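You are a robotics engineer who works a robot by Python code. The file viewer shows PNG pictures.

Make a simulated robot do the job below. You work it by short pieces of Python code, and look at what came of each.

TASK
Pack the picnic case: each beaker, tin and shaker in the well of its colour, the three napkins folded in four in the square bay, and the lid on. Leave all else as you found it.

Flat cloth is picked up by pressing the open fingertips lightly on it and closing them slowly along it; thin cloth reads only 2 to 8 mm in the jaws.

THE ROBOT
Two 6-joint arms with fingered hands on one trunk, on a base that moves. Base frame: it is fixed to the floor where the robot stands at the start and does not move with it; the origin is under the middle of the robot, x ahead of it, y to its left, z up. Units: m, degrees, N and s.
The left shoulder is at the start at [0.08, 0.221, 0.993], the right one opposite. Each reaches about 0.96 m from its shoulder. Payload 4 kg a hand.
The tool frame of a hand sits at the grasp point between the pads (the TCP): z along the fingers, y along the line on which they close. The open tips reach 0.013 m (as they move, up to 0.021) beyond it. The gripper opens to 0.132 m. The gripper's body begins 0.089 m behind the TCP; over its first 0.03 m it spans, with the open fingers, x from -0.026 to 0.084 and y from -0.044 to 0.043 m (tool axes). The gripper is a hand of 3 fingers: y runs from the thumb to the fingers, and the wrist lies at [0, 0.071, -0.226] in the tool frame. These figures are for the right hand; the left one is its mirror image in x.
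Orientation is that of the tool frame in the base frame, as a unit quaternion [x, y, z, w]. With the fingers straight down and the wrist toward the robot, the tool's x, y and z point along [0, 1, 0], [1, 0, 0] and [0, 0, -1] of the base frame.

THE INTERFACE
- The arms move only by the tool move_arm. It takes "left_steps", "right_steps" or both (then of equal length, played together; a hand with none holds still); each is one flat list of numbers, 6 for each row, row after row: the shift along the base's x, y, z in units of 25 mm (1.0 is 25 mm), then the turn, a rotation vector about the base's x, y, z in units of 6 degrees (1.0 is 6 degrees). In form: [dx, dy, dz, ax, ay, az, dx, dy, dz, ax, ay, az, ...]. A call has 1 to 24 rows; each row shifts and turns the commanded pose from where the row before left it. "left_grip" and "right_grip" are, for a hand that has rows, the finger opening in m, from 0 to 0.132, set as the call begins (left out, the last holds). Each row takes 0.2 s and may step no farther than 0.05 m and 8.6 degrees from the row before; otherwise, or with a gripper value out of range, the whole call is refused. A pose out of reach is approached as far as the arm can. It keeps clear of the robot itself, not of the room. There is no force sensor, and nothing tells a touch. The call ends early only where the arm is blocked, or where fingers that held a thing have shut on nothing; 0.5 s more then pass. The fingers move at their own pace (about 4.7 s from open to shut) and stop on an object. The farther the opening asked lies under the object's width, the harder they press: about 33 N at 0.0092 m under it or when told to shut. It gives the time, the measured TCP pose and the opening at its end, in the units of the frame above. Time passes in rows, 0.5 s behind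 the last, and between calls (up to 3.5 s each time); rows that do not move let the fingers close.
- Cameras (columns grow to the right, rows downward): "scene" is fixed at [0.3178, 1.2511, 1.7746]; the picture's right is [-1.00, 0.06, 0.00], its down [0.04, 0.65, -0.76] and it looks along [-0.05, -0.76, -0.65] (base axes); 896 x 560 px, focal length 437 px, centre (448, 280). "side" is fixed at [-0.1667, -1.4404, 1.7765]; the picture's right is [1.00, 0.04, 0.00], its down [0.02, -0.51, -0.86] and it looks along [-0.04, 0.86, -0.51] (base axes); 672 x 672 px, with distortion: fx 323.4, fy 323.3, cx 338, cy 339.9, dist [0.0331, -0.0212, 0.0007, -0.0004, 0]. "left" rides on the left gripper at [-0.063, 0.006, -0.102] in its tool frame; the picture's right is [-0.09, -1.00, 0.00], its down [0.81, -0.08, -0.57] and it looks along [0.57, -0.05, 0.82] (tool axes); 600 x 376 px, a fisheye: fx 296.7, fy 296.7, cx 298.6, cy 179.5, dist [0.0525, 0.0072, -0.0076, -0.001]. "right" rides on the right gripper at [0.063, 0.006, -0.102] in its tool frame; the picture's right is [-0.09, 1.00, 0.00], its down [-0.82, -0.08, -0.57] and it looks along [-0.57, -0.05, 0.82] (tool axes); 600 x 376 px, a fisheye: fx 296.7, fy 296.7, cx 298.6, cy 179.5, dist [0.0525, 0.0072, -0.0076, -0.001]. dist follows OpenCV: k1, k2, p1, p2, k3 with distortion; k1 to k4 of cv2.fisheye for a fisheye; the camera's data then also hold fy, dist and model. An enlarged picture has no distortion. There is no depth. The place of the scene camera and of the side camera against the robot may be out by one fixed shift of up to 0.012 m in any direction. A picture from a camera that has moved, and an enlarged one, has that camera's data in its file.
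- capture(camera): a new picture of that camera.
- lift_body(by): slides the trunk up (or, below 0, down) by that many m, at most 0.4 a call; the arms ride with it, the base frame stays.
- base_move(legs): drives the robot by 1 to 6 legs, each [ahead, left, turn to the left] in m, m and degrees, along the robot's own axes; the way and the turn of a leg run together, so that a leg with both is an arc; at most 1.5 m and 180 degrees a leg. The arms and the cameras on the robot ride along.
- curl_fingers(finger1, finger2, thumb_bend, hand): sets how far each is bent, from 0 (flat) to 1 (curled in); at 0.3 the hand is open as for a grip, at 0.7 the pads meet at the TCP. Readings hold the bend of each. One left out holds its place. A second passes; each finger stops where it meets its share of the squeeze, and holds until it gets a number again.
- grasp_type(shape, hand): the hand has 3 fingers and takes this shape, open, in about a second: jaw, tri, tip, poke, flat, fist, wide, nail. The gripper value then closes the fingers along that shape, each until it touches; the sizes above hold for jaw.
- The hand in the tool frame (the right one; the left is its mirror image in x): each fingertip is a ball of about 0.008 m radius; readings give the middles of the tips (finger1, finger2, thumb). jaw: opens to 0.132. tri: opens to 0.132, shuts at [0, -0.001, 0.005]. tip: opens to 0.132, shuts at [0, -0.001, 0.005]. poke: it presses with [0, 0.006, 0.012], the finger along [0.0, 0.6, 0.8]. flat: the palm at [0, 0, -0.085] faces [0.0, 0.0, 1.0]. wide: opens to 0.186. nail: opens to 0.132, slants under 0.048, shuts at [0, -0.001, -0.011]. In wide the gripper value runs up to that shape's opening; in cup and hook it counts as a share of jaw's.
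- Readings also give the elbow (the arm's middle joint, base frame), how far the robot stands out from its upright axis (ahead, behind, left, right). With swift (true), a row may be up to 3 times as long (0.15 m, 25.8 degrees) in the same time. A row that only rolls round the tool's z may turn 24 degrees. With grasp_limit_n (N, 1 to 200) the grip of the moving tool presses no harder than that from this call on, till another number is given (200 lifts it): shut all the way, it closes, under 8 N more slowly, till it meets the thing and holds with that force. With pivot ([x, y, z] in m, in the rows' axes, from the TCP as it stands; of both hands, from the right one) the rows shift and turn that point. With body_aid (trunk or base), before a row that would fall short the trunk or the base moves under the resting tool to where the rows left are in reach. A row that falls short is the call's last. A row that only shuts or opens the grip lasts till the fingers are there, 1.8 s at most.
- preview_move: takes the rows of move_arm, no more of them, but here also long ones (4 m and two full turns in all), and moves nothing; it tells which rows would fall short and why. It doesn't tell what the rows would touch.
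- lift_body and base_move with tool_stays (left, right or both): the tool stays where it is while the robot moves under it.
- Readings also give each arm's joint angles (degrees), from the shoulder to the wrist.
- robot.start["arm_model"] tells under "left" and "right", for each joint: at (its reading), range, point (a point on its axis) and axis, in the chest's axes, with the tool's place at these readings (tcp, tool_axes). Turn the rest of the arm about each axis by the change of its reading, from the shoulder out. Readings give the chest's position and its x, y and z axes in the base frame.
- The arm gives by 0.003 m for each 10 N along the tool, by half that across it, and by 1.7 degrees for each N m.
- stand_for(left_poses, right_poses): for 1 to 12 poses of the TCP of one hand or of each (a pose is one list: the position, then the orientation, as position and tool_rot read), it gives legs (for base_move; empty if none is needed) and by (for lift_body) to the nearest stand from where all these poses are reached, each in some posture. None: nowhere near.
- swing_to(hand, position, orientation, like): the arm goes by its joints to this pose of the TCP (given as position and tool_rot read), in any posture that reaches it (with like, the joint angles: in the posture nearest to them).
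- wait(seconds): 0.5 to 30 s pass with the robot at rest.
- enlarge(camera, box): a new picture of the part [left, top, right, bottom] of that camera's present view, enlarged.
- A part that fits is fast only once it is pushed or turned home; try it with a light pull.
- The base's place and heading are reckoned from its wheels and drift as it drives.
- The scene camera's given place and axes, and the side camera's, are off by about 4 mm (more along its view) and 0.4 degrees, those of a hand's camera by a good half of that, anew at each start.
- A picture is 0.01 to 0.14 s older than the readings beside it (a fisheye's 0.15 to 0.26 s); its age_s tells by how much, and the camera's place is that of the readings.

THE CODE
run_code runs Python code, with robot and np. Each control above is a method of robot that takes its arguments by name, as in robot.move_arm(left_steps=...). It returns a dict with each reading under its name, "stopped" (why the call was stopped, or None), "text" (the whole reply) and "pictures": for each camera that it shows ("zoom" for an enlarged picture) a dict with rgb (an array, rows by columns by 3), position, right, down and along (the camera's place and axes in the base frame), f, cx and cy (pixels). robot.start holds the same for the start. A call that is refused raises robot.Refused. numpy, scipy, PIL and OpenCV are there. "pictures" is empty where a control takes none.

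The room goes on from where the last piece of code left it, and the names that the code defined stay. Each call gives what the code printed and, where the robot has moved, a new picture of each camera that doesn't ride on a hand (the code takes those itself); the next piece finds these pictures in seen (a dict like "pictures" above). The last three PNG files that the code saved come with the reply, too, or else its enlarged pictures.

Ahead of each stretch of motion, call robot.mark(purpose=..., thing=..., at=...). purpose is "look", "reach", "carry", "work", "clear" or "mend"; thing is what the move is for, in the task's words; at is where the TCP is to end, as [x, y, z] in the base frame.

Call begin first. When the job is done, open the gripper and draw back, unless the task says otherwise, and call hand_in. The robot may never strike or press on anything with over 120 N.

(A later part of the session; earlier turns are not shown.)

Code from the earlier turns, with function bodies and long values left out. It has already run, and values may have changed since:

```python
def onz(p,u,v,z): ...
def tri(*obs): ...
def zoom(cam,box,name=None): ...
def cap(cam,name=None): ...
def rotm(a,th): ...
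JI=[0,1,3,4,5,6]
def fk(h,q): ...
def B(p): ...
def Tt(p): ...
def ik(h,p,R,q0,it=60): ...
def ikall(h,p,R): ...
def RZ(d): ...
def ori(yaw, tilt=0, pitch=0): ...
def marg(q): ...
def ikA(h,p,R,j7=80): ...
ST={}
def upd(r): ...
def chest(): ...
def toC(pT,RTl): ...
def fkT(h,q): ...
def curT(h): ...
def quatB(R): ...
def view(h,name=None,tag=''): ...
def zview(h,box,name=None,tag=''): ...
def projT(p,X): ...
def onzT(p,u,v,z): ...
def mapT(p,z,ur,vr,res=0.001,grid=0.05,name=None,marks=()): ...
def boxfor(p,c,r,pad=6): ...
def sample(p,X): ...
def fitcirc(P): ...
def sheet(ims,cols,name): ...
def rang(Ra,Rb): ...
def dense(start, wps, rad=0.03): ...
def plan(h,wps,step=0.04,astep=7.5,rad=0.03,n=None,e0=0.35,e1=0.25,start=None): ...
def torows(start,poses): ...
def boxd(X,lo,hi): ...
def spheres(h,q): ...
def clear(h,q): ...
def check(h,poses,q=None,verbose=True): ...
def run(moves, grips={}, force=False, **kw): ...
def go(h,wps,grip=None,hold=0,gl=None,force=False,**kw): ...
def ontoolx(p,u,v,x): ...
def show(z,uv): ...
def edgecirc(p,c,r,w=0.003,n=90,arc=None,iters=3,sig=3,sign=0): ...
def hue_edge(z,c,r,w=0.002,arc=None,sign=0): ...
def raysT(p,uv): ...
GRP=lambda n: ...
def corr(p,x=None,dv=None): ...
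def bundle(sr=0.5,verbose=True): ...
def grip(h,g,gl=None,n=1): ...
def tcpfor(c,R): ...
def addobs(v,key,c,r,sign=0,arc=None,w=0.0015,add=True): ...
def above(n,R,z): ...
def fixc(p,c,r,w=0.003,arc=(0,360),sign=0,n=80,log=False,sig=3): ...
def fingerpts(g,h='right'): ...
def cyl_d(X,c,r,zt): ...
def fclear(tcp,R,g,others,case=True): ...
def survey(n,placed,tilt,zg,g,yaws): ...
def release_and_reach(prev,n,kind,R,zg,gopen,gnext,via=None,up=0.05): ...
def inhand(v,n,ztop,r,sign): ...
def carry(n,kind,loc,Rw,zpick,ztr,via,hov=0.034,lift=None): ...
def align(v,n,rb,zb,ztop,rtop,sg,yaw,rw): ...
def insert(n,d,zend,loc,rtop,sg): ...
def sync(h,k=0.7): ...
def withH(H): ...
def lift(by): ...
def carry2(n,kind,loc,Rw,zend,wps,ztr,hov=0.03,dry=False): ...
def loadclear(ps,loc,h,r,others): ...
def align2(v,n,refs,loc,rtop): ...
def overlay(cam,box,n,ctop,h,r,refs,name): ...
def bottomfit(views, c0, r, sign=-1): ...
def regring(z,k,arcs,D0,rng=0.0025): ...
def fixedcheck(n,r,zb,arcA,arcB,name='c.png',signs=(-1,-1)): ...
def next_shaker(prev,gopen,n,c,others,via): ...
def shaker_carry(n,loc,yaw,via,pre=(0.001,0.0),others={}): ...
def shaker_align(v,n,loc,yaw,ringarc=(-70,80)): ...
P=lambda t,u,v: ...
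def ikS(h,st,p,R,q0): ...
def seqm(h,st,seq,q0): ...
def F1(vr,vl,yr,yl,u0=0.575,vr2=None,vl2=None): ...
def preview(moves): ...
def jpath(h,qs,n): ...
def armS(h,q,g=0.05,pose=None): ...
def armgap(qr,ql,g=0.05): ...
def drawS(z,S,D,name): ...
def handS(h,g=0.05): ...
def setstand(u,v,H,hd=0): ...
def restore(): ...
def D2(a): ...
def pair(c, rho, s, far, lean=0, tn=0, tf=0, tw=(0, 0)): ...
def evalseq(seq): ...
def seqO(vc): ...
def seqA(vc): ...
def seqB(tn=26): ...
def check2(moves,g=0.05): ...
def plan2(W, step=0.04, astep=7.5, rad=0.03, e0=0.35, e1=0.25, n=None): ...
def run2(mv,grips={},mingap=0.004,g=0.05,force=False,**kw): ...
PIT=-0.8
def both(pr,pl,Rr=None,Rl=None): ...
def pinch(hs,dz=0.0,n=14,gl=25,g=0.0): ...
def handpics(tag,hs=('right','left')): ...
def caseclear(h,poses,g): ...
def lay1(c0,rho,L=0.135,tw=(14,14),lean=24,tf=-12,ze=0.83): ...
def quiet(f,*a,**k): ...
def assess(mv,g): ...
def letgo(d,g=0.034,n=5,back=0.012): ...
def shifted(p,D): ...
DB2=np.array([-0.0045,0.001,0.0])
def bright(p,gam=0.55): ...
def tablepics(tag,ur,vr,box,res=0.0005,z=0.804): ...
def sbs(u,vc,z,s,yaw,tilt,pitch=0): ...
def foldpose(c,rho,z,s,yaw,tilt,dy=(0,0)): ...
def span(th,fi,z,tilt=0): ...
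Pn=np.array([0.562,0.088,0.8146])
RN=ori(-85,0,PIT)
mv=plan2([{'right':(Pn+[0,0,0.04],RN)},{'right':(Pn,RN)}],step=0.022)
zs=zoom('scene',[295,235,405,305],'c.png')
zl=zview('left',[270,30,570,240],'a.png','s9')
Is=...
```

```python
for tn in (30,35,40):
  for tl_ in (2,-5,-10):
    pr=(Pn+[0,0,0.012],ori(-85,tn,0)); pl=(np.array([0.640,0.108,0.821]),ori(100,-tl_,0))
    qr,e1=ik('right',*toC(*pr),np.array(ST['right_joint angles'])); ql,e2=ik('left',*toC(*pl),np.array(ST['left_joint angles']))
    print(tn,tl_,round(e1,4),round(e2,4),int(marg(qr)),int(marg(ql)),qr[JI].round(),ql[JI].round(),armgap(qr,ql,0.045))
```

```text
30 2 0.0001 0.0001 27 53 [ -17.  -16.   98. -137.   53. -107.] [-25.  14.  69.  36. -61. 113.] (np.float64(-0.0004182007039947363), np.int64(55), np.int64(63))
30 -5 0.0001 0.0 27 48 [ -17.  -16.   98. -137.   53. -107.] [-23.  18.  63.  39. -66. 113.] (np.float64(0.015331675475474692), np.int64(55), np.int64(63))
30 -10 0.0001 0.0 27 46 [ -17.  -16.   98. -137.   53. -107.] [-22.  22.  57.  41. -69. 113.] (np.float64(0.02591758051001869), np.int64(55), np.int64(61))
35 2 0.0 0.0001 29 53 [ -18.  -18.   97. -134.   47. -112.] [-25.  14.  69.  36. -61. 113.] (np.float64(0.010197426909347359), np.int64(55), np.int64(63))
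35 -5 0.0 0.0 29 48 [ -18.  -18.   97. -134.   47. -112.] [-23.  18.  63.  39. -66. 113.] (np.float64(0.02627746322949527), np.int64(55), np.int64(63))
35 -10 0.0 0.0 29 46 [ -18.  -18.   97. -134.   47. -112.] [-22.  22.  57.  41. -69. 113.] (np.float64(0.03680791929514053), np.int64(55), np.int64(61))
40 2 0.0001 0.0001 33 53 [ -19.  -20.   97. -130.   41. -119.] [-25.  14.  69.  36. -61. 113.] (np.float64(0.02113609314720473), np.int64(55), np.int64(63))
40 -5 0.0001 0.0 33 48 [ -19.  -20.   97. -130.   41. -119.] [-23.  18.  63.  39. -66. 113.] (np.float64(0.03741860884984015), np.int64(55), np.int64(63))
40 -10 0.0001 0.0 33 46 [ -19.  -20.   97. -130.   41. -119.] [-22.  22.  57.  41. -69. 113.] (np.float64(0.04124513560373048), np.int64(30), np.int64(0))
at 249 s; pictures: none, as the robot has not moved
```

```python
robot.mark(purpose='reach',thing='orange napkin',at=B([0.645,0.112,0.875]).tolist())
pr=(Pn+[0,0,0.012],ori(-85,32,0))
W=[{'right':(Pn+[0,0,0.009],ori(-85,20,0)),'left':(np.array([0.645,0.19,0.915]),ori(100,3,0))},{'right':pr,'left':(np.array([0.648,0.115,0.875]),ori(100,4,0))}]
run2(plan2(W,step=0.022,astep=5),{'left':0.05},g=0.05,force=True)
handpics('s10'); zs=zoom('scene',[295,235,405,305],'c.png')
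```

```text
right 10 rows err 0.0001 marg 23 shelf/table/wall [0.244 0.081 0.385] q [ -17.  -17.   98. -136.   51. -109.] maxdq 5
left 10 rows err 0.0001 marg 27 shelf/table/wall [0.145 0.147 0.29 ] q [-22.  17.  74.  37. -74. 118.] maxdq 3
arm gap 0.039 at row 9 (np.int64(56), np.int64(61))
right 10 rows err 0.0001 marg 23 shelf/table/wall [0.244 0.081 0.385] q [ -17.  -17.   98. -136.   51. -109.] maxdq 5
left 10 rows err 0.0001 marg 27 shelf/table/wall [0.145 0.147 0.29 ] q [-22.  17.  74.  37. -74. 118.] maxdq 3
  right at [0.5616 0.0872 0.8275] off [-0.4 -0.8  0.9] 0.1 deg gap 0.0 H 1.4796
  left at [0.6486 0.1149 0.8751] off [ 0.6 -0.1  0.1] 0.2 deg gap 0.0493 H 1.4796
at 251 s; pictures: scene, side, a.png, b.png, c.png
```

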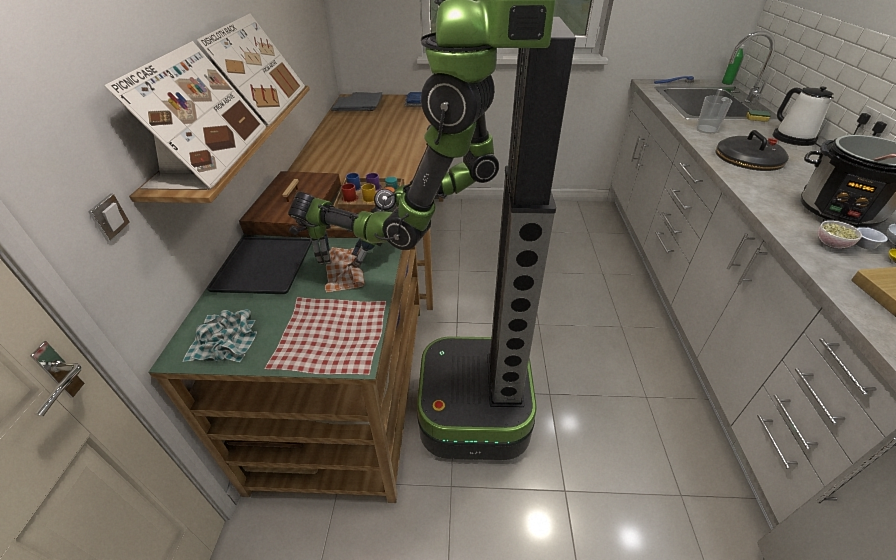

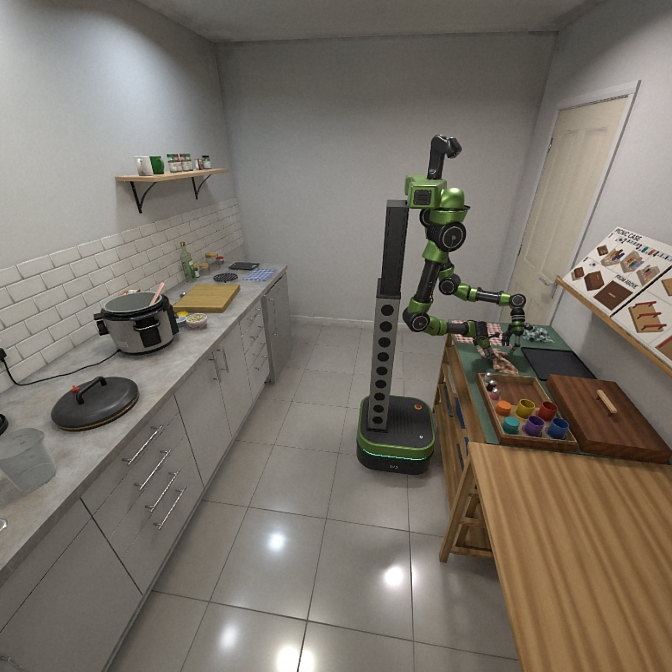

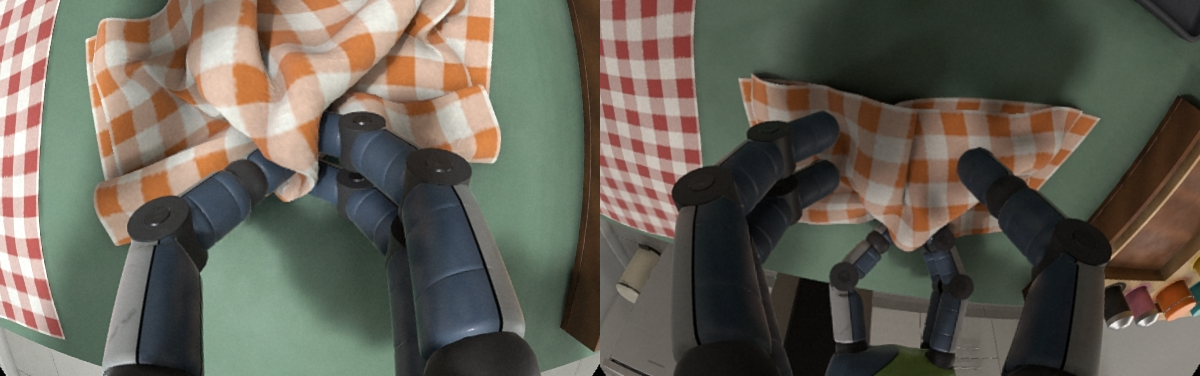

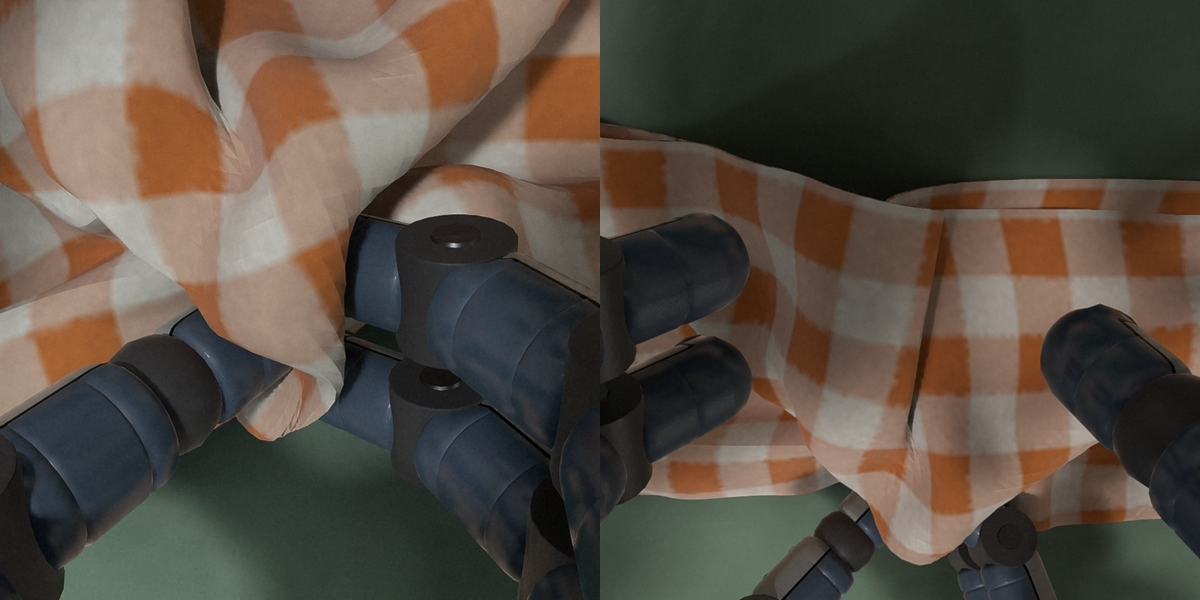

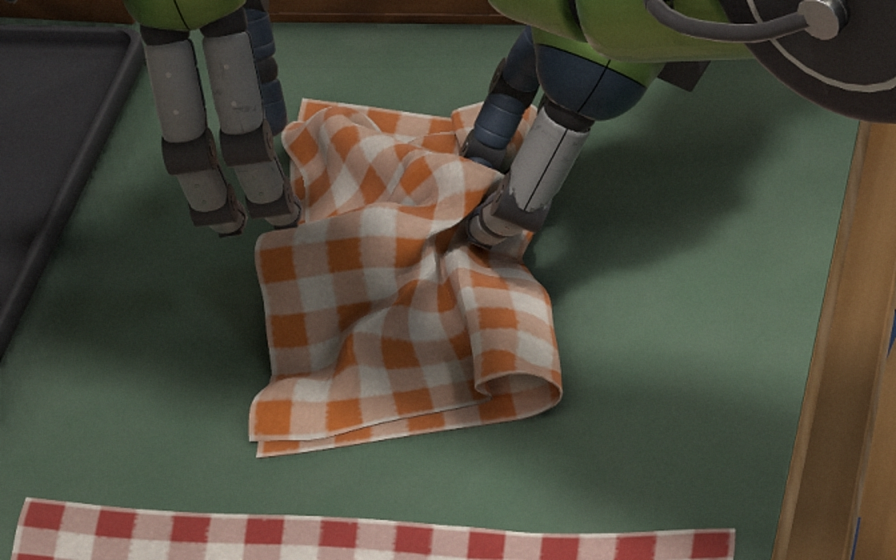

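```python
zl=zview('left',[130,20,510,280],'a.png','s10'); zl2=zview('left',[220,70,380,200],'b.png','s10'); zd=zoom('side',[475,338,535,382],'c.png')
print(zl['rgb'].shape, zl2['rgb'].shape)
```

```text
(600, 600, 3) (600, 600, 3)
at 251 s; pictures: a.png, b.png, c.png
```

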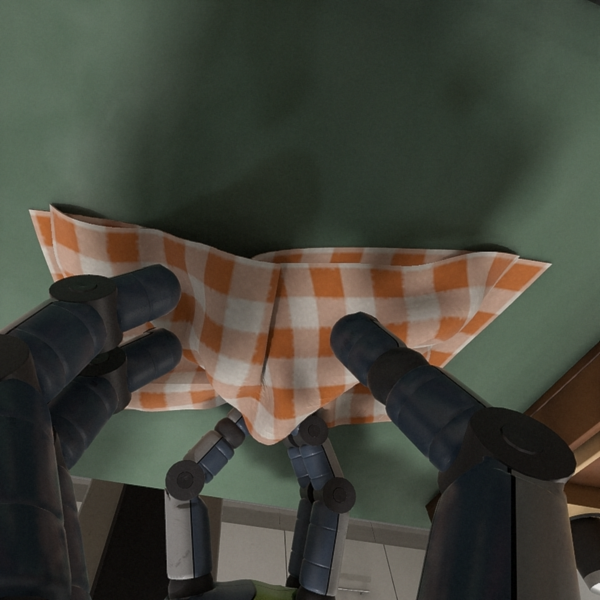

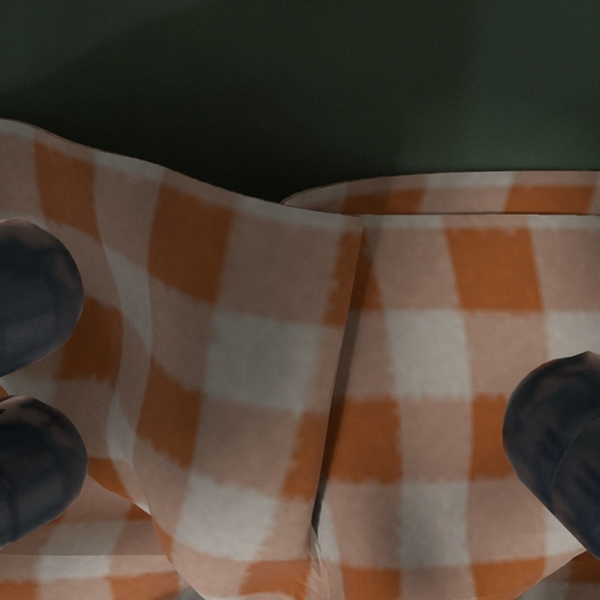

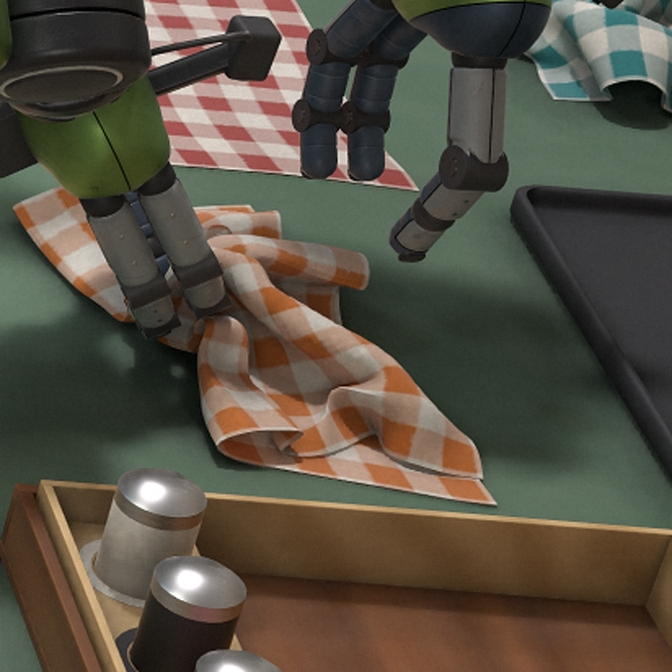

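```python
zlc=corr(zl)
pts={'c':(51,205),'1|2':(78,214),'2|3':(106,226),'3|4':(138,228),'4|5':(163,233),'5|6':(185,241),'6|7':(207,249),'7|8':(234,258),'8|9':(273,264),'crest':(282,265),'11|12':(289,265),'12|13':(309,265),'13|14':(340,264),'14|15':(372,266),'15|16':(402,267),'16|17':(434,262),'17|18':(467,255),'19c':(519,256),'bl':(29,209),'br':(552,263)}
print(np.round(Tt(zlc['position']),3))
for k,(x,y) in pts.items(): print(k,[np.round(onzT(zlc,x,y,z),3)[:2].tolist() for z in (0.804,0.82,0.835)])
zs2=zoom('scene',[320,255,350,290],'a.png'); 
zd2=zoom('side',[495,348,520,368],'b.png')
print(zs2['rgb'].shape,zd2['rgb'].shape)
```

```text
[0.718 0.132 0.972]
c [[0.642, 0.207], [0.649, 0.2], [0.656, 0.193]]
1|2 [[0.641, 0.196], [0.648, 0.19], [0.655, 0.184]]
2|3 [[0.639, 0.184], [0.646, 0.179], [0.653, 0.174]]
3|4 [[0.642, 0.169], [0.649, 0.166], [0.656, 0.162]]
4|5 [[0.642, 0.158], [0.649, 0.155], [0.656, 0.153]]
5|6 [[0.641, 0.148], [0.648, 0.146], [0.655, 0.145]]
6|7 [[0.64, 0.137], [0.647, 0.136], [0.654, 0.136]]
7|8 [[0.639, 0.123], [0.647, 0.124], [0.654, 0.125]]
8|9 [[0.641, 0.104], [0.648, 0.107], [0.655, 0.109]]
crest [[0.642, 0.1], [0.649, 0.103], [0.656, 0.106]]
11|12 [[0.643, 0.097], [0.65, 0.1], [0.656, 0.103]]
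12|13 [[0.645, 0.087], [0.652, 0.091], [0.659, 0.095]]
13|14 [[0.65, 0.073], [0.656, 0.078], [0.662, 0.084]]
14|15 [[0.653, 0.057], [0.659, 0.064], [0.665, 0.071]]
15|16 [[0.656, 0.043], [0.662, 0.051], [0.668, 0.059]]
16|17 [[0.663, 0.029], [0.668, 0.039], [0.673, 0.048]]
17|18 [[0.67, 0.016], [0.675, 0.027], [0.679, 0.038]]
19c [[0.676, -0.008], [0.68, 0.005], [0.684, 0.018]]
bl [[0.637, 0.217], [0.645, 0.209], [0.652, 0.201]]
br [[0.678, -0.026], [0.681, -0.011], [0.685, 0.003]]
(560, 896, 3) (672, 672, 3)
at 251 s; pictures: a.png, b.png
```

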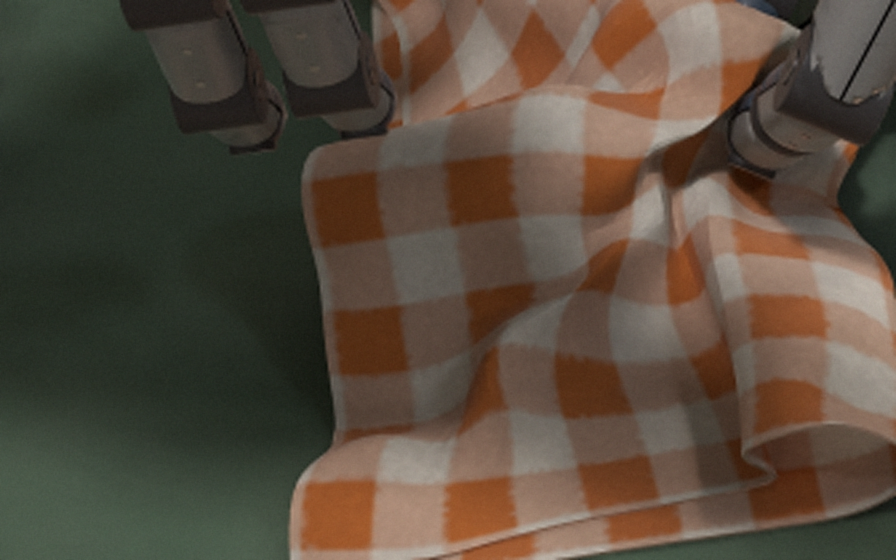

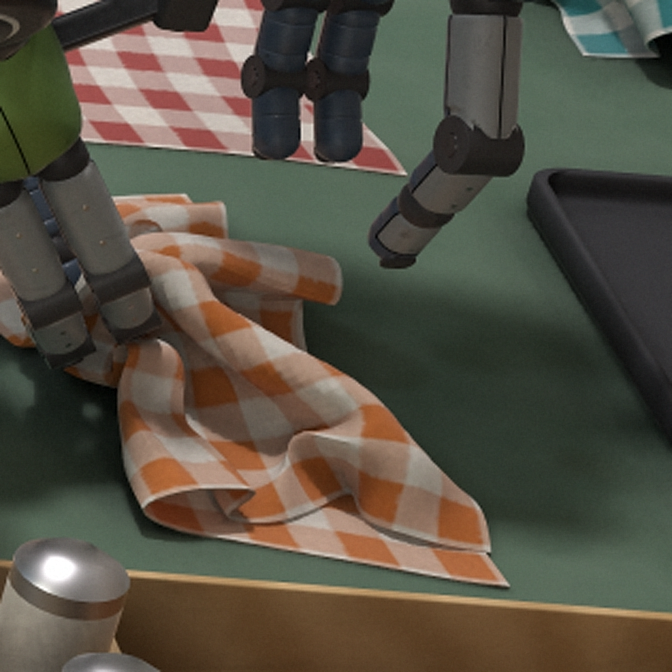

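```python
s2=shifted(zs2,DB2)
for k,sp in {'7|8':(308,179),'6|7':(315,246),'5|6':(326,312),'4|5':(332,376),'3|4':(338,432),'1|2':(297,485)}.items():
    X,e=tri((zlc,*pts[k]),(s2,*sp)); print(k,np.round(Tt(X),4),e)
```

```text
7|8 [0.6531 0.1259 0.8306] [0.0018, 0.0018]
6|7 [0.65   0.1375 0.8217] [0.002, 0.002]
5|6 [0.6467 0.1479 0.8121] [0.002, 0.002]
4|5 [0.6441 0.159  0.8036] [0.0021, 0.0021]
3|4 [0.6408 0.1714 0.7984] [0.0018, 0.0018]
1|2 [0.6425 0.1961 0.8047] [0.0013, 0.0013]
at 251 s; pictures: none, as the robot has not moved
```

```python
pr=(Pn+[-0.002,0,0.011],ori(-85,37,0)); RF=ori(98,3,PIT)
Pf=np.array([0.632,0.098,0.8155])
robot.mark(purpose='reach',thing='orange napkin',at=B(Pf).tolist())
W=[{'right':pr,'left':(np.array([0.636,0.119,0.850]),RF)},{'right':pr,'left':(Pf+[0,0.002,0.004],RF)},{'right':pr,'left':(Pf,RF)}]
mv=plan2(W,step=0.009,astep=2,rad=0.008)
run2(mv,{'left':0.031},g=0.035,force=True)
handpics('s11'); zs=zoom('scene',[295,235,405,305],'c.png')
```

```text
right 10 rows err 0.0001 marg 28 shelf/table/wall [0.335 0.074 0.449] q [ -18.  -19.   97. -133.   44. -115.] maxdq 2
left 10 rows err 0.0001 marg 42 shelf/table/wall [0.154 0.087 0.292] q [-25.  17.  64.  38. -65. 112.] maxdq 2
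arm gap 0.018 at row 8 (np.int64(55), np.int64(63))
right 10 rows err 0.0001 marg 28 shelf/table/wall [0.335 0.074 0.449] q [ -18.  -19.   97. -133.   44. -115.] maxdq 2
left 10 rows err 0.0001 marg 42 shelf/table/wall [0.154 0.087 0.292] q [-25.  17.  64.  38. -65. 112.] maxdq 2
  right at [0.5591 0.0874 0.8259] off [-0.9 -0.6  0.3] 0.2 deg gap 0.0 H 1.4796
  left at [0.6327 0.0975 0.8165] off [ 0.7 -0.5  1. ] 0.1 deg gap 0.0297 H 1.4796
at 254 s; pictures: scene, side, a.png, b.png, c.png
```

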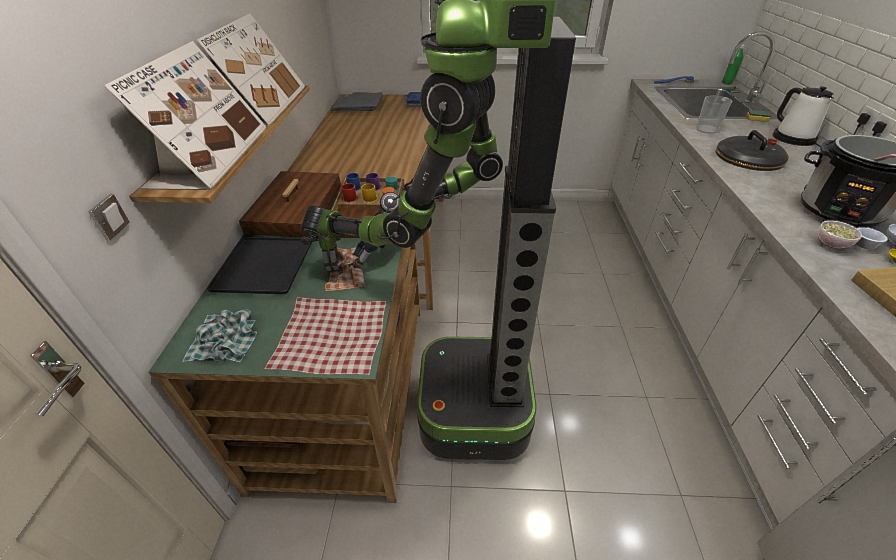

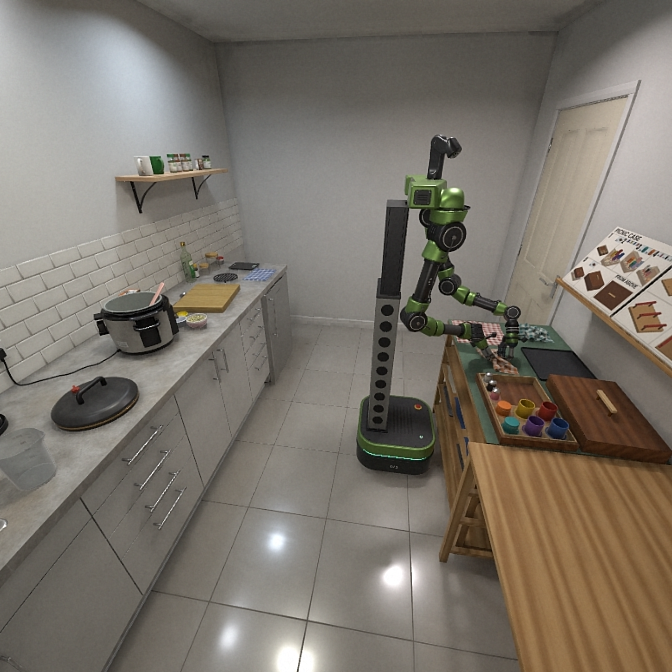

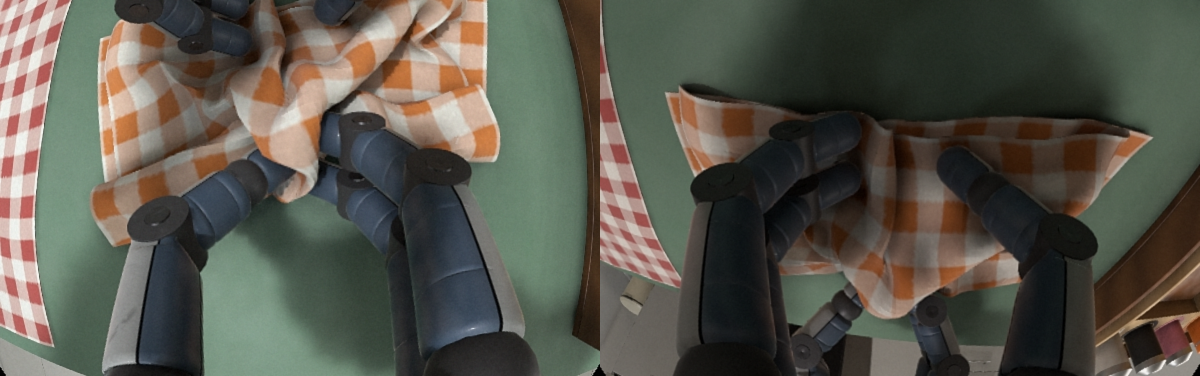

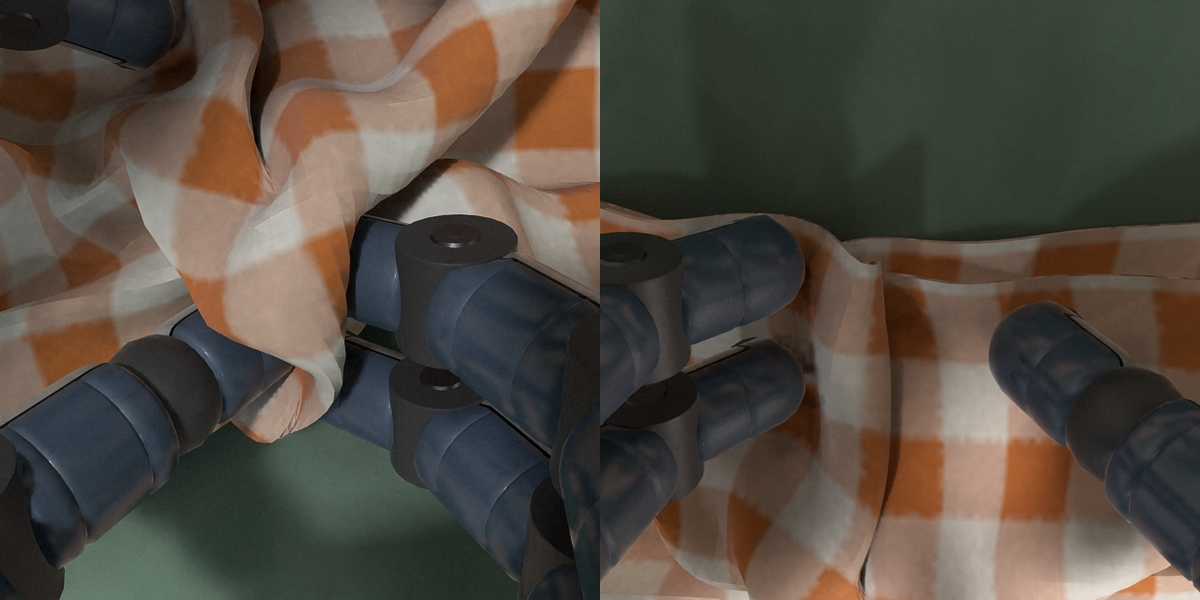

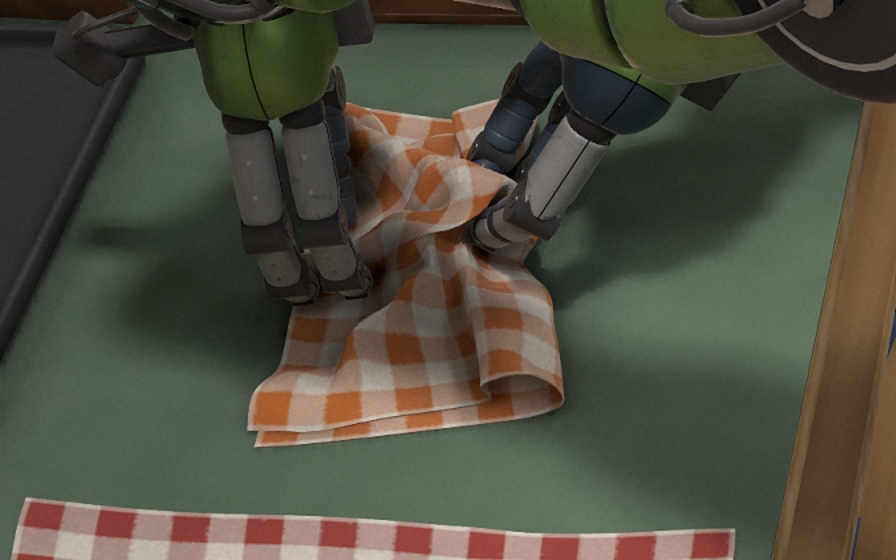

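```python
robot.mark(purpose='work',thing='orange napkin (second fold)',at=B(Pf).tolist())
pinch(['left'],dz=0.0,n=8,gl=25)
handpics('s12'); zs=zoom('scene',[295,235,405,305],'c.png')
```

```text
left gap 0.0 [[-0.0123, 0.008, 0.0062], [0.0119, 0.0068, 0.0061], [0.0003, -0.0061, 0.0037]] [0.6328 0.0971 0.8174] off [ 0.8 -0.9  1.9]
at 257 s; pictures: scene, side, a.png, b.png, c.png
```

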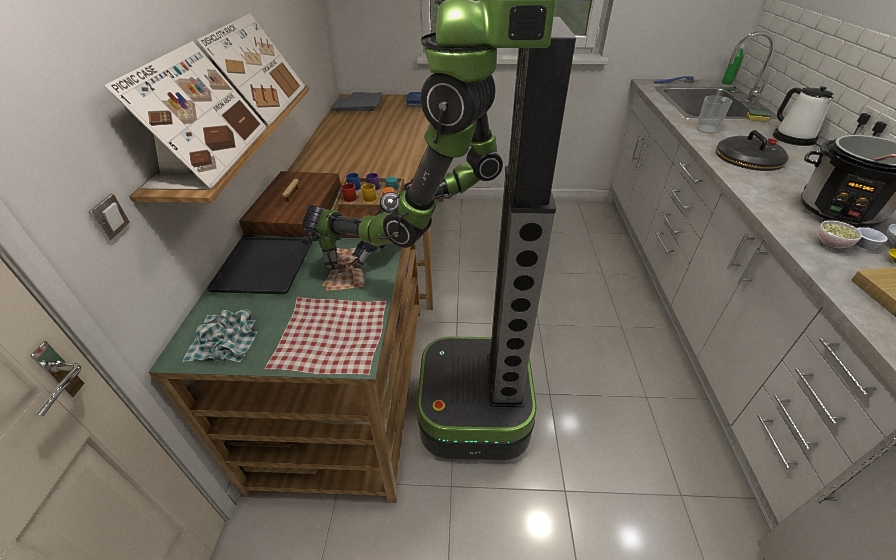

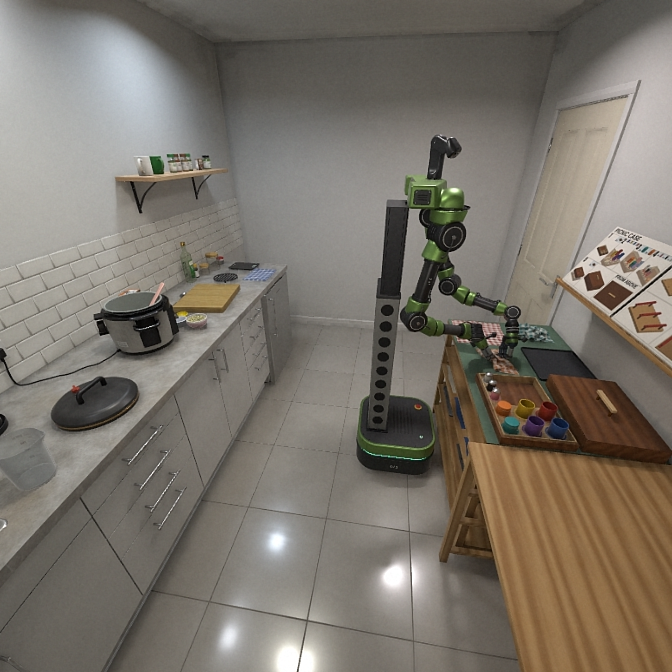

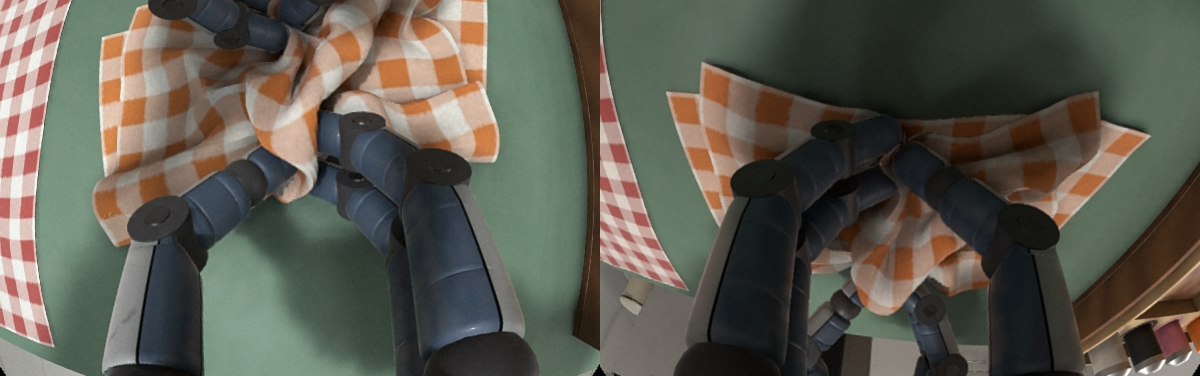

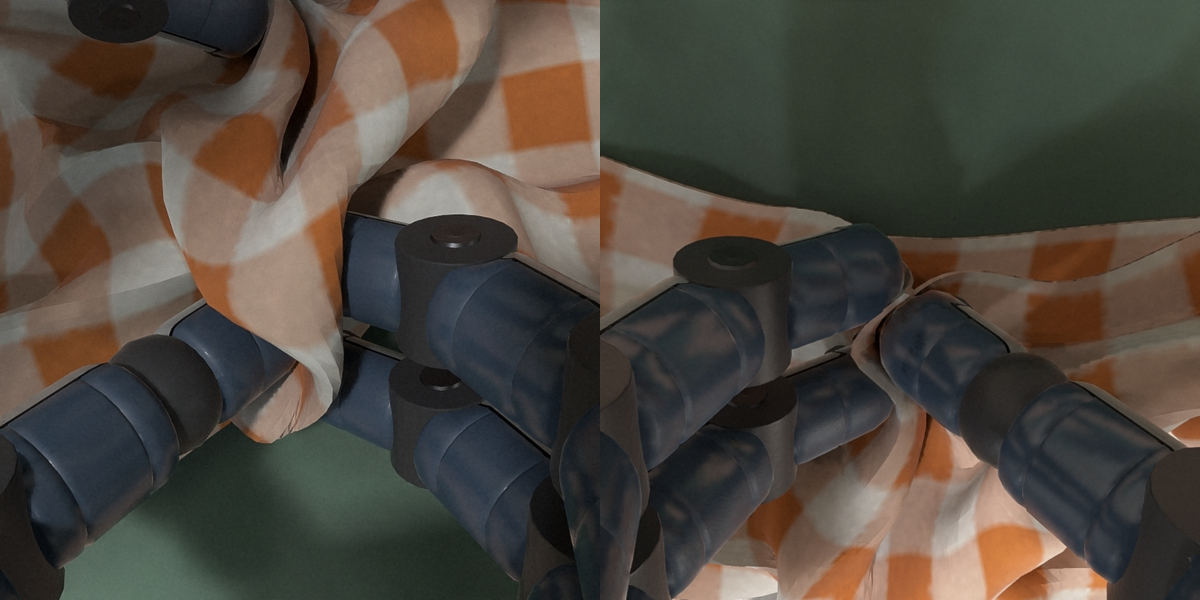

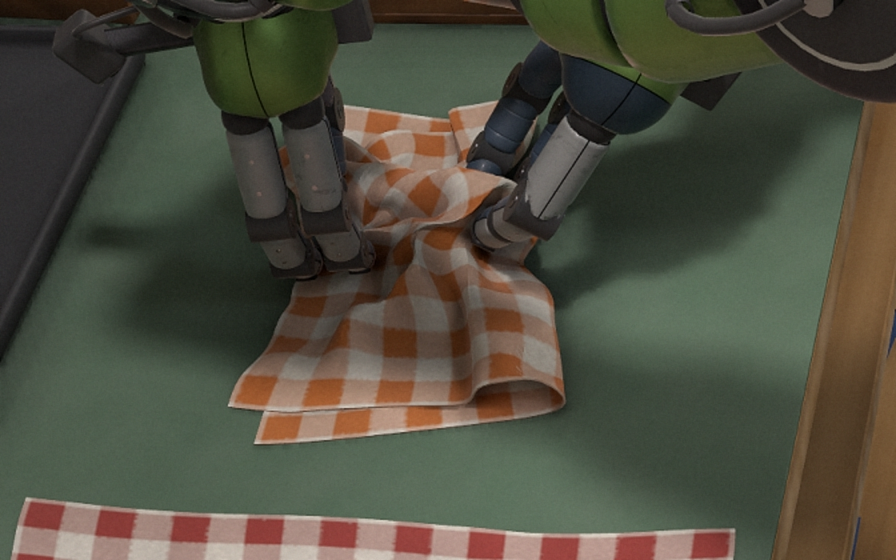

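```python
robot.mark(purpose='carry',thing='orange napkin',at=B([0.62,-0.15,0.855]).tolist())
W=[{'right':(np.array([0.556,0.088,0.862]),ori(-85,30,0)),'left':(np.array([0.641,0.097,0.860]),ori(97,3,0))}]
run2(plan2(W,step=0.012,astep=3),{},g=0.01,force=True)
handpics('s13'); zs=zoom('scene',[295,225,405,295],'c.png')
```

```text
right 6 rows err 0.0001 marg 24 shelf/table/wall [0.314 0.08  0.449] q [ -17.  -18.  105. -140.   57. -102.] maxdq 3
left 6 rows err 0.0001 marg 44 shelf/table/wall [0.163 0.093 0.298] q [-25.  17.  71.  37. -71. 116.] maxdq 2
arm gap 0.015 at row 5 (np.int64(55), np.int64(63))
right 6 rows err 0.0001 marg 24 shelf/table/wall [0.314 0.08  0.449] q [ -17.  -18.  105. -140.   57. -102.] maxdq 3
left 6 rows err 0.0001 marg 44 shelf/table/wall [0.163 0.093 0.298] q [-25.  17.  71.  37. -71. 116.] maxdq 2
  right at [0.5555 0.0877 0.8628] off [-0.5 -0.3  0.8] 0.3 deg gap 0.0 H 1.4796
  left at [0.6418 0.0963 0.8604] off [ 0.8 -0.7  0.4] 0.2 deg gap 0.0 H 1.4796
at 261 s; pictures: scene, side, a.png, b.png, c.png
```

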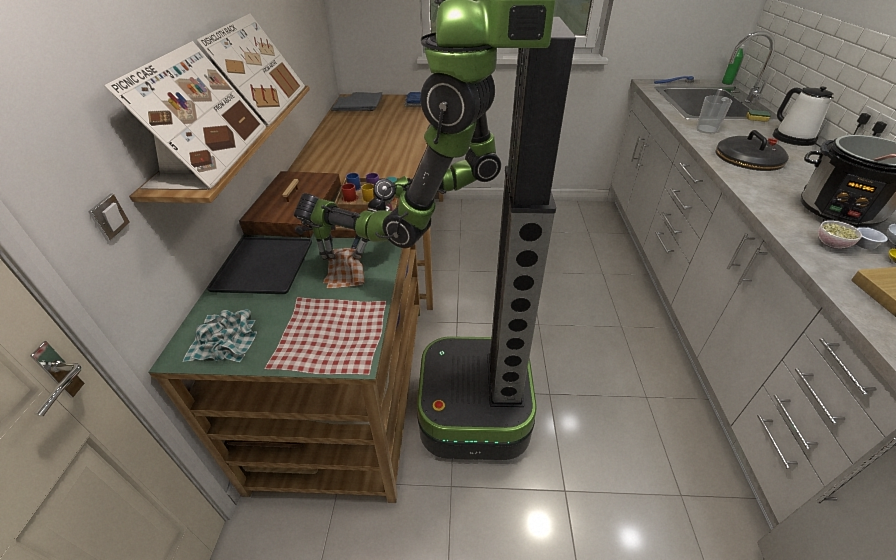

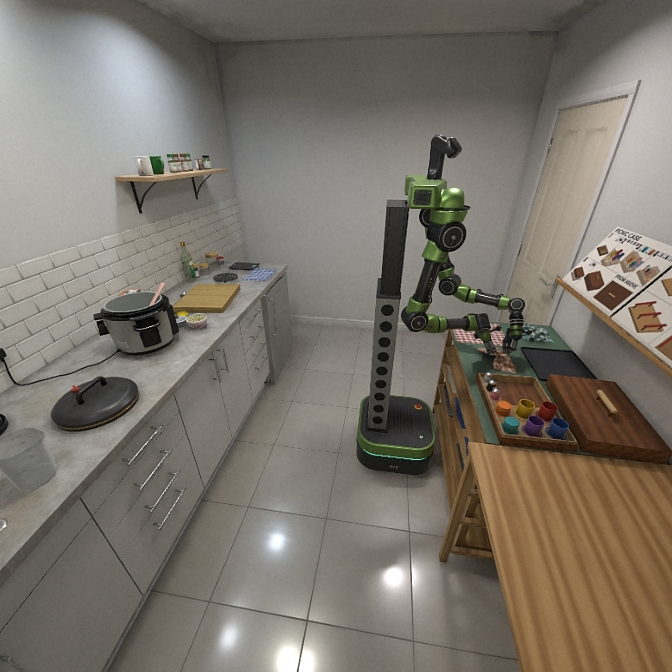

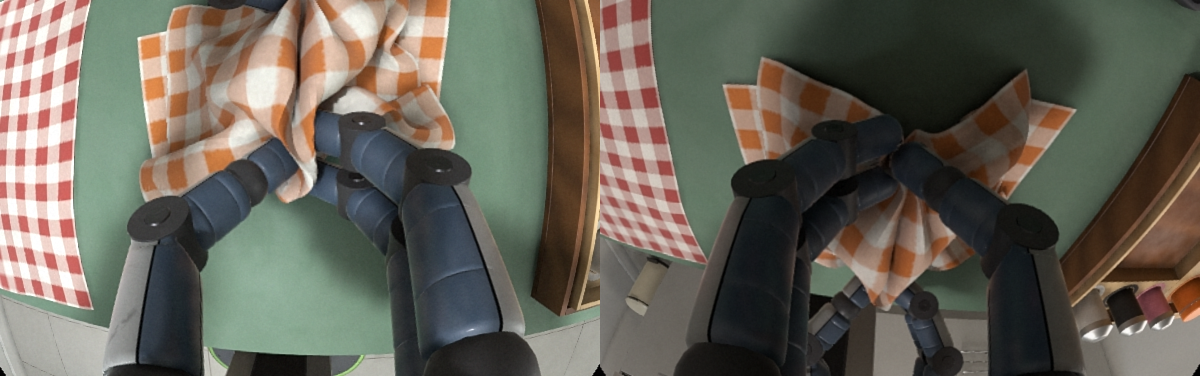

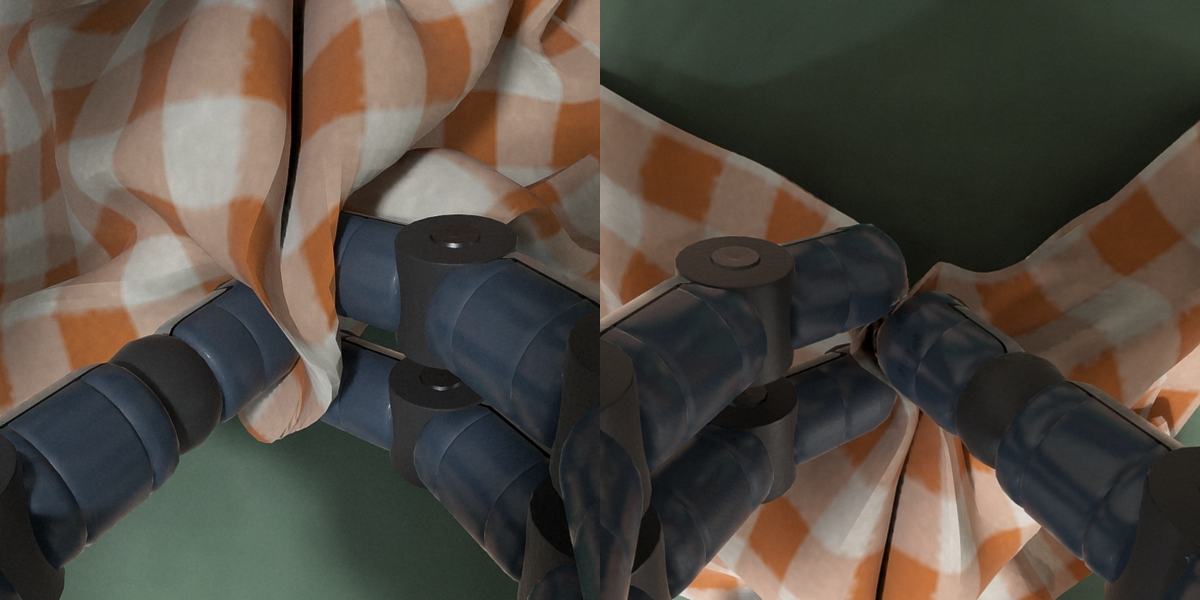

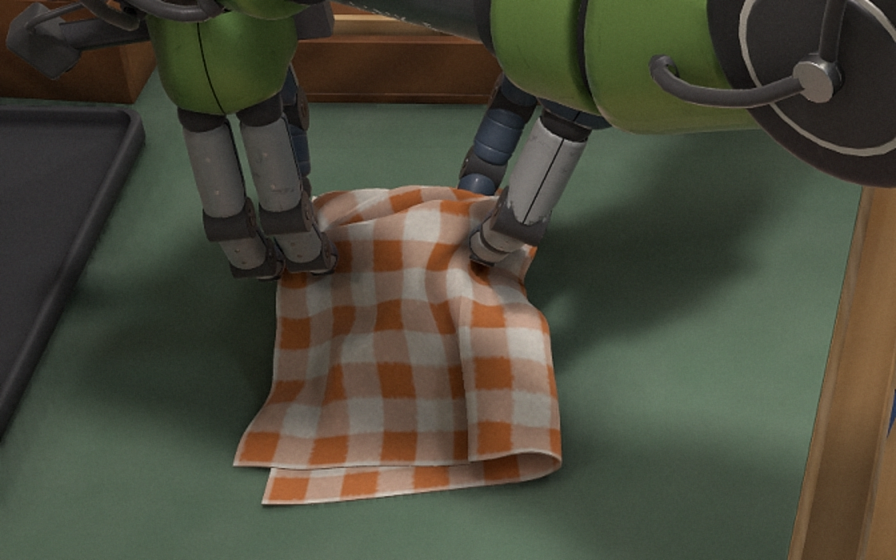

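```python
def P2(c,s,lean,tn,tf,rho=0,tw=(0,0)): return pair(c,rho,s,'left',lean,tn,tf,tw)
def evalW(W,g=0.01,q0=None,verbose=True):
    q={h:np.array(ST[h+'_joint angles']) for h in ('right','left')} if q0 is None else dict(q0)
    for w in W:
        e={}
        for h in w: q[h],e[h]=ik(h,*toC(*w[h]),q[h])
        print(' '.join('%s e%.3f m%d %s %s'%(h[0],e[h],marg(q[h]),q[h][JI].round().astype(int).tolist(),caseclear(h,[w[h]],g)) for h in w),'gap %.3f'%armgap(q['right'],q['left'],g)[0])
    return q
qh=evalW([P2([0.60,0.07,0.93],0.094,0,28,0),P2([0.61,0.03,1.0],0.094,0,28,0)])
for bv in (-0.02,-0.06):
    print(bv); setstand(0.123,bv,1.48,0.5)
    evalW([P2([0.61,bv-0.118,1.0],0.094,0,28,0),P2([0.62,-0.27,0.965],0.094,0,27,0),P2([0.62,-0.22,0.915],0.094,5,26,1),P2([0.62,-0.17,0.865],0.094,10,24,4),P2([0.62,-0.145,0.832],0.094,12,22,6)],q0=qh)
    evalW([P2([0.62,-0.145,0.832],0.094,12,22,6)],g=0.035,q0=qh)
restore()
```

```text
r e0.000 m18 [-16, -20, 118, -145, 66, -89] (0.1095, 'table') l e0.000 m34 [-28, 19, 80, 36, -80, 117] (0.1145, 'table') gap 0.012
r e0.000 m18 [-7, -18, 129, -143, 81, -89] (0.1729, 'white') l e0.000 m29 [-31, 25, 83, 34, -86, 125] (0.1744, 'case') gap 0.012
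-0.02
r e0.000 m18 [-7, -18, 129, -143, 81, -89] (0.1148, 'white') l e0.000 m29 [-31, 25, 83, 34, -86, 125] (0.1376, 'case') gap 0.012
r e0.000 m19 [21, -14, 120, -133, 95, -111] (0.0708, 'yellow') l e0.000 m47 [-41, 41, 50, 32, -66, 124] (0.0734, 'red') gap 0.010
r e0.000 m22 [7, -17, 115, -141, 81, -108] (0.0529, 'pink') l e0.000 m50 [-36, 33, 54, 41, -65, 115] (0.064, 'case') gap 0.010
r e0.000 m13 [-7, -15, 107, -150, 69, -98] (0.0301, 'black') l e0.000 m46 [-29, 30, 49, 51, -64, 103] (0.0275, 'case') gap 0.012
r e0.000 m10 [-13, -13, 100, -154, 64, -93] (-0.0038, 'case') l e0.000 m36 [-26, 32, 39, 57, -64, 93] (-0.0036, 'case') gap 0.011
r e0.000 m10 [-13, -13, 100, -154, 64, -93] (-0.0106, 'case') l e0.000 m36 [-26, 32, 39, 57, -64, 93] (-0.0111, 'case') gap 0.011
-0.06
r e0.000 m18 [-7, -18, 129, -143, 81, -89] (0.1137, 'black') l e0.000 m29 [-31, 25, 83, 34, -86, 125] (0.1376, 'case') gap 0.012
r e0.000 m25 [13, -16, 122, -135, 90, -106] (0.0708, 'yellow') l e0.000 m43 [-38, 35, 60, 33, -71, 124] (0.0734, 'red') gap 0.010
r e0.000 m20 [-1, -17, 115, -144, 76, -101] (0.0529, 'pink') l e0.000 m45 [-32, 28, 62, 41, -69, 114] (0.064, 'case') gap 0.010
r e0.000 m10 [-15, -14, 106, -153, 66, -91] (0.0301, 'black') l e0.000 m46 [-25, 26, 56, 50, -69, 102] (0.0275, 'case') gap 0.012
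r e0.000 m7 [-20, -11, 98, -157, 61, -86] (-0.0038, 'case') l e0.000 m44 [-22, 28, 46, 55, -68, 94] (-0.0036, 'case') gap 0.011
r e0.000 m7 [-20, -11, 98, -157, 61, -86] (-0.0106, 'case') l e0.000 m44 [-22, 28, 46, 55, -68, 94] (-0.0111, 'case') gap 0.011
at 261 s; pictures: none, as the robot has not moved
```

```python
setstand(0.123,-0.02,1.48,0.5)
for v_,z_,ln in [(-0.155,0.836,0),(-0.155,0.836,6),(-0.16,0.83,0),(-0.15,0.845,0),(-0.15,0.845,8),(-0.15,0.836,-8)]:
    print(v_,z_,ln); evalW([P2([0.622,v_,z_],0.094,ln,22,5)],g=0.03,q0=qh)
restore()
```

```text
-0.155 0.836 0
r e0.000 m26 [-2, -14, 99, -138, 68, -105] (0.0062, 'case') l e0.000 m33 [-31, 36, 36, 42, -61, 105] (0.0063, 'case') gap 0.009
-0.155 0.836 6
r e0.000 m18 [-7, -13, 100, -145, 67, -100] (0.0032, 'case') l e0.000 m36 [-29, 34, 39, 49, -62, 100] (0.0032, 'case') gap 0.009
-0.16 0.83 0
r e0.000 m26 [-1, -13, 98, -137, 68, -107] (0.0088, 'case') l e0.000 m29 [-31, 38, 31, 43, -59, 103] (0.0091, 'case') gap 0.009
-0.15 0.845 0
r e0.000 m25 [-3, -14, 101, -138, 69, -103] (0.0079, 'case') l e0.000 m39 [-30, 34, 41, 41, -64, 107] (0.0077, 'case') gap 0.009
-0.15 0.845 8
r e0.000 m15 [-9, -13, 102, -148, 67, -97] (0.0034, 'case') l e0.000 m41 [-28, 31, 44, 50, -64, 100] (0.0035, 'case') gap 0.009
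-0.15 0.836 -8
r e0.000 m35 [2, -13, 97, -128, 71, -111] (0.0069, 'case') l e0.000 m27 [-33, 40, 30, 34, -60, 110] (0.0068, 'case') gap 0.009
at 261 s; pictures: none, as the robot has not moved
```

```python
W=[P2([0.60,0.09,0.93],0.092,0,29,1),P2([0.615,0.06,1.0],0.094,0,28,1)]
run2(plan2(W,step=0.022,astep=4),{},g=0.01,force=True)
handpics('s14'); zs=zoom('scene',[285,190,405,290],'c.png')
```

```text
right 9 rows err 0.0000 marg 16 shelf/table/wall [0.248 0.128 0.433] q [ -13.  -16.  127. -146.   78.  -84.] maxdq 5
left 9 rows err 0.0001 marg 26 shelf/table/wall [0.107 0.142 0.279] q [-28.  24.  85.  35. -89. 123.] maxdq 4
arm gap 0.014 at row 3 (np.int64(55), np.int64(63))
right 9 rows err 0.0000 marg 16 shelf/table/wall [0.248 0.128 0.433] q [ -13.  -16.  127. -146.   78.  -84.] maxdq 5
left 9 rows err 0.0001 marg 26 shelf/table/wall [0.107 0.142 0.279] q [-28.  24.  85.  35. -89. 123.] maxdq 4
  right at [0.5681 0.0595 1.0001] off [ 0.1 -0.5  0.1] 0.3 deg gap 0.0 H 1.4796
  left at [0.6625 0.0591 1.0005] off [ 0.5 -0.9  0.5] 0.1 deg gap 0.0 H 1.4796
at 268 s; pictures: scene, side, a.png, b.png, c.png
```

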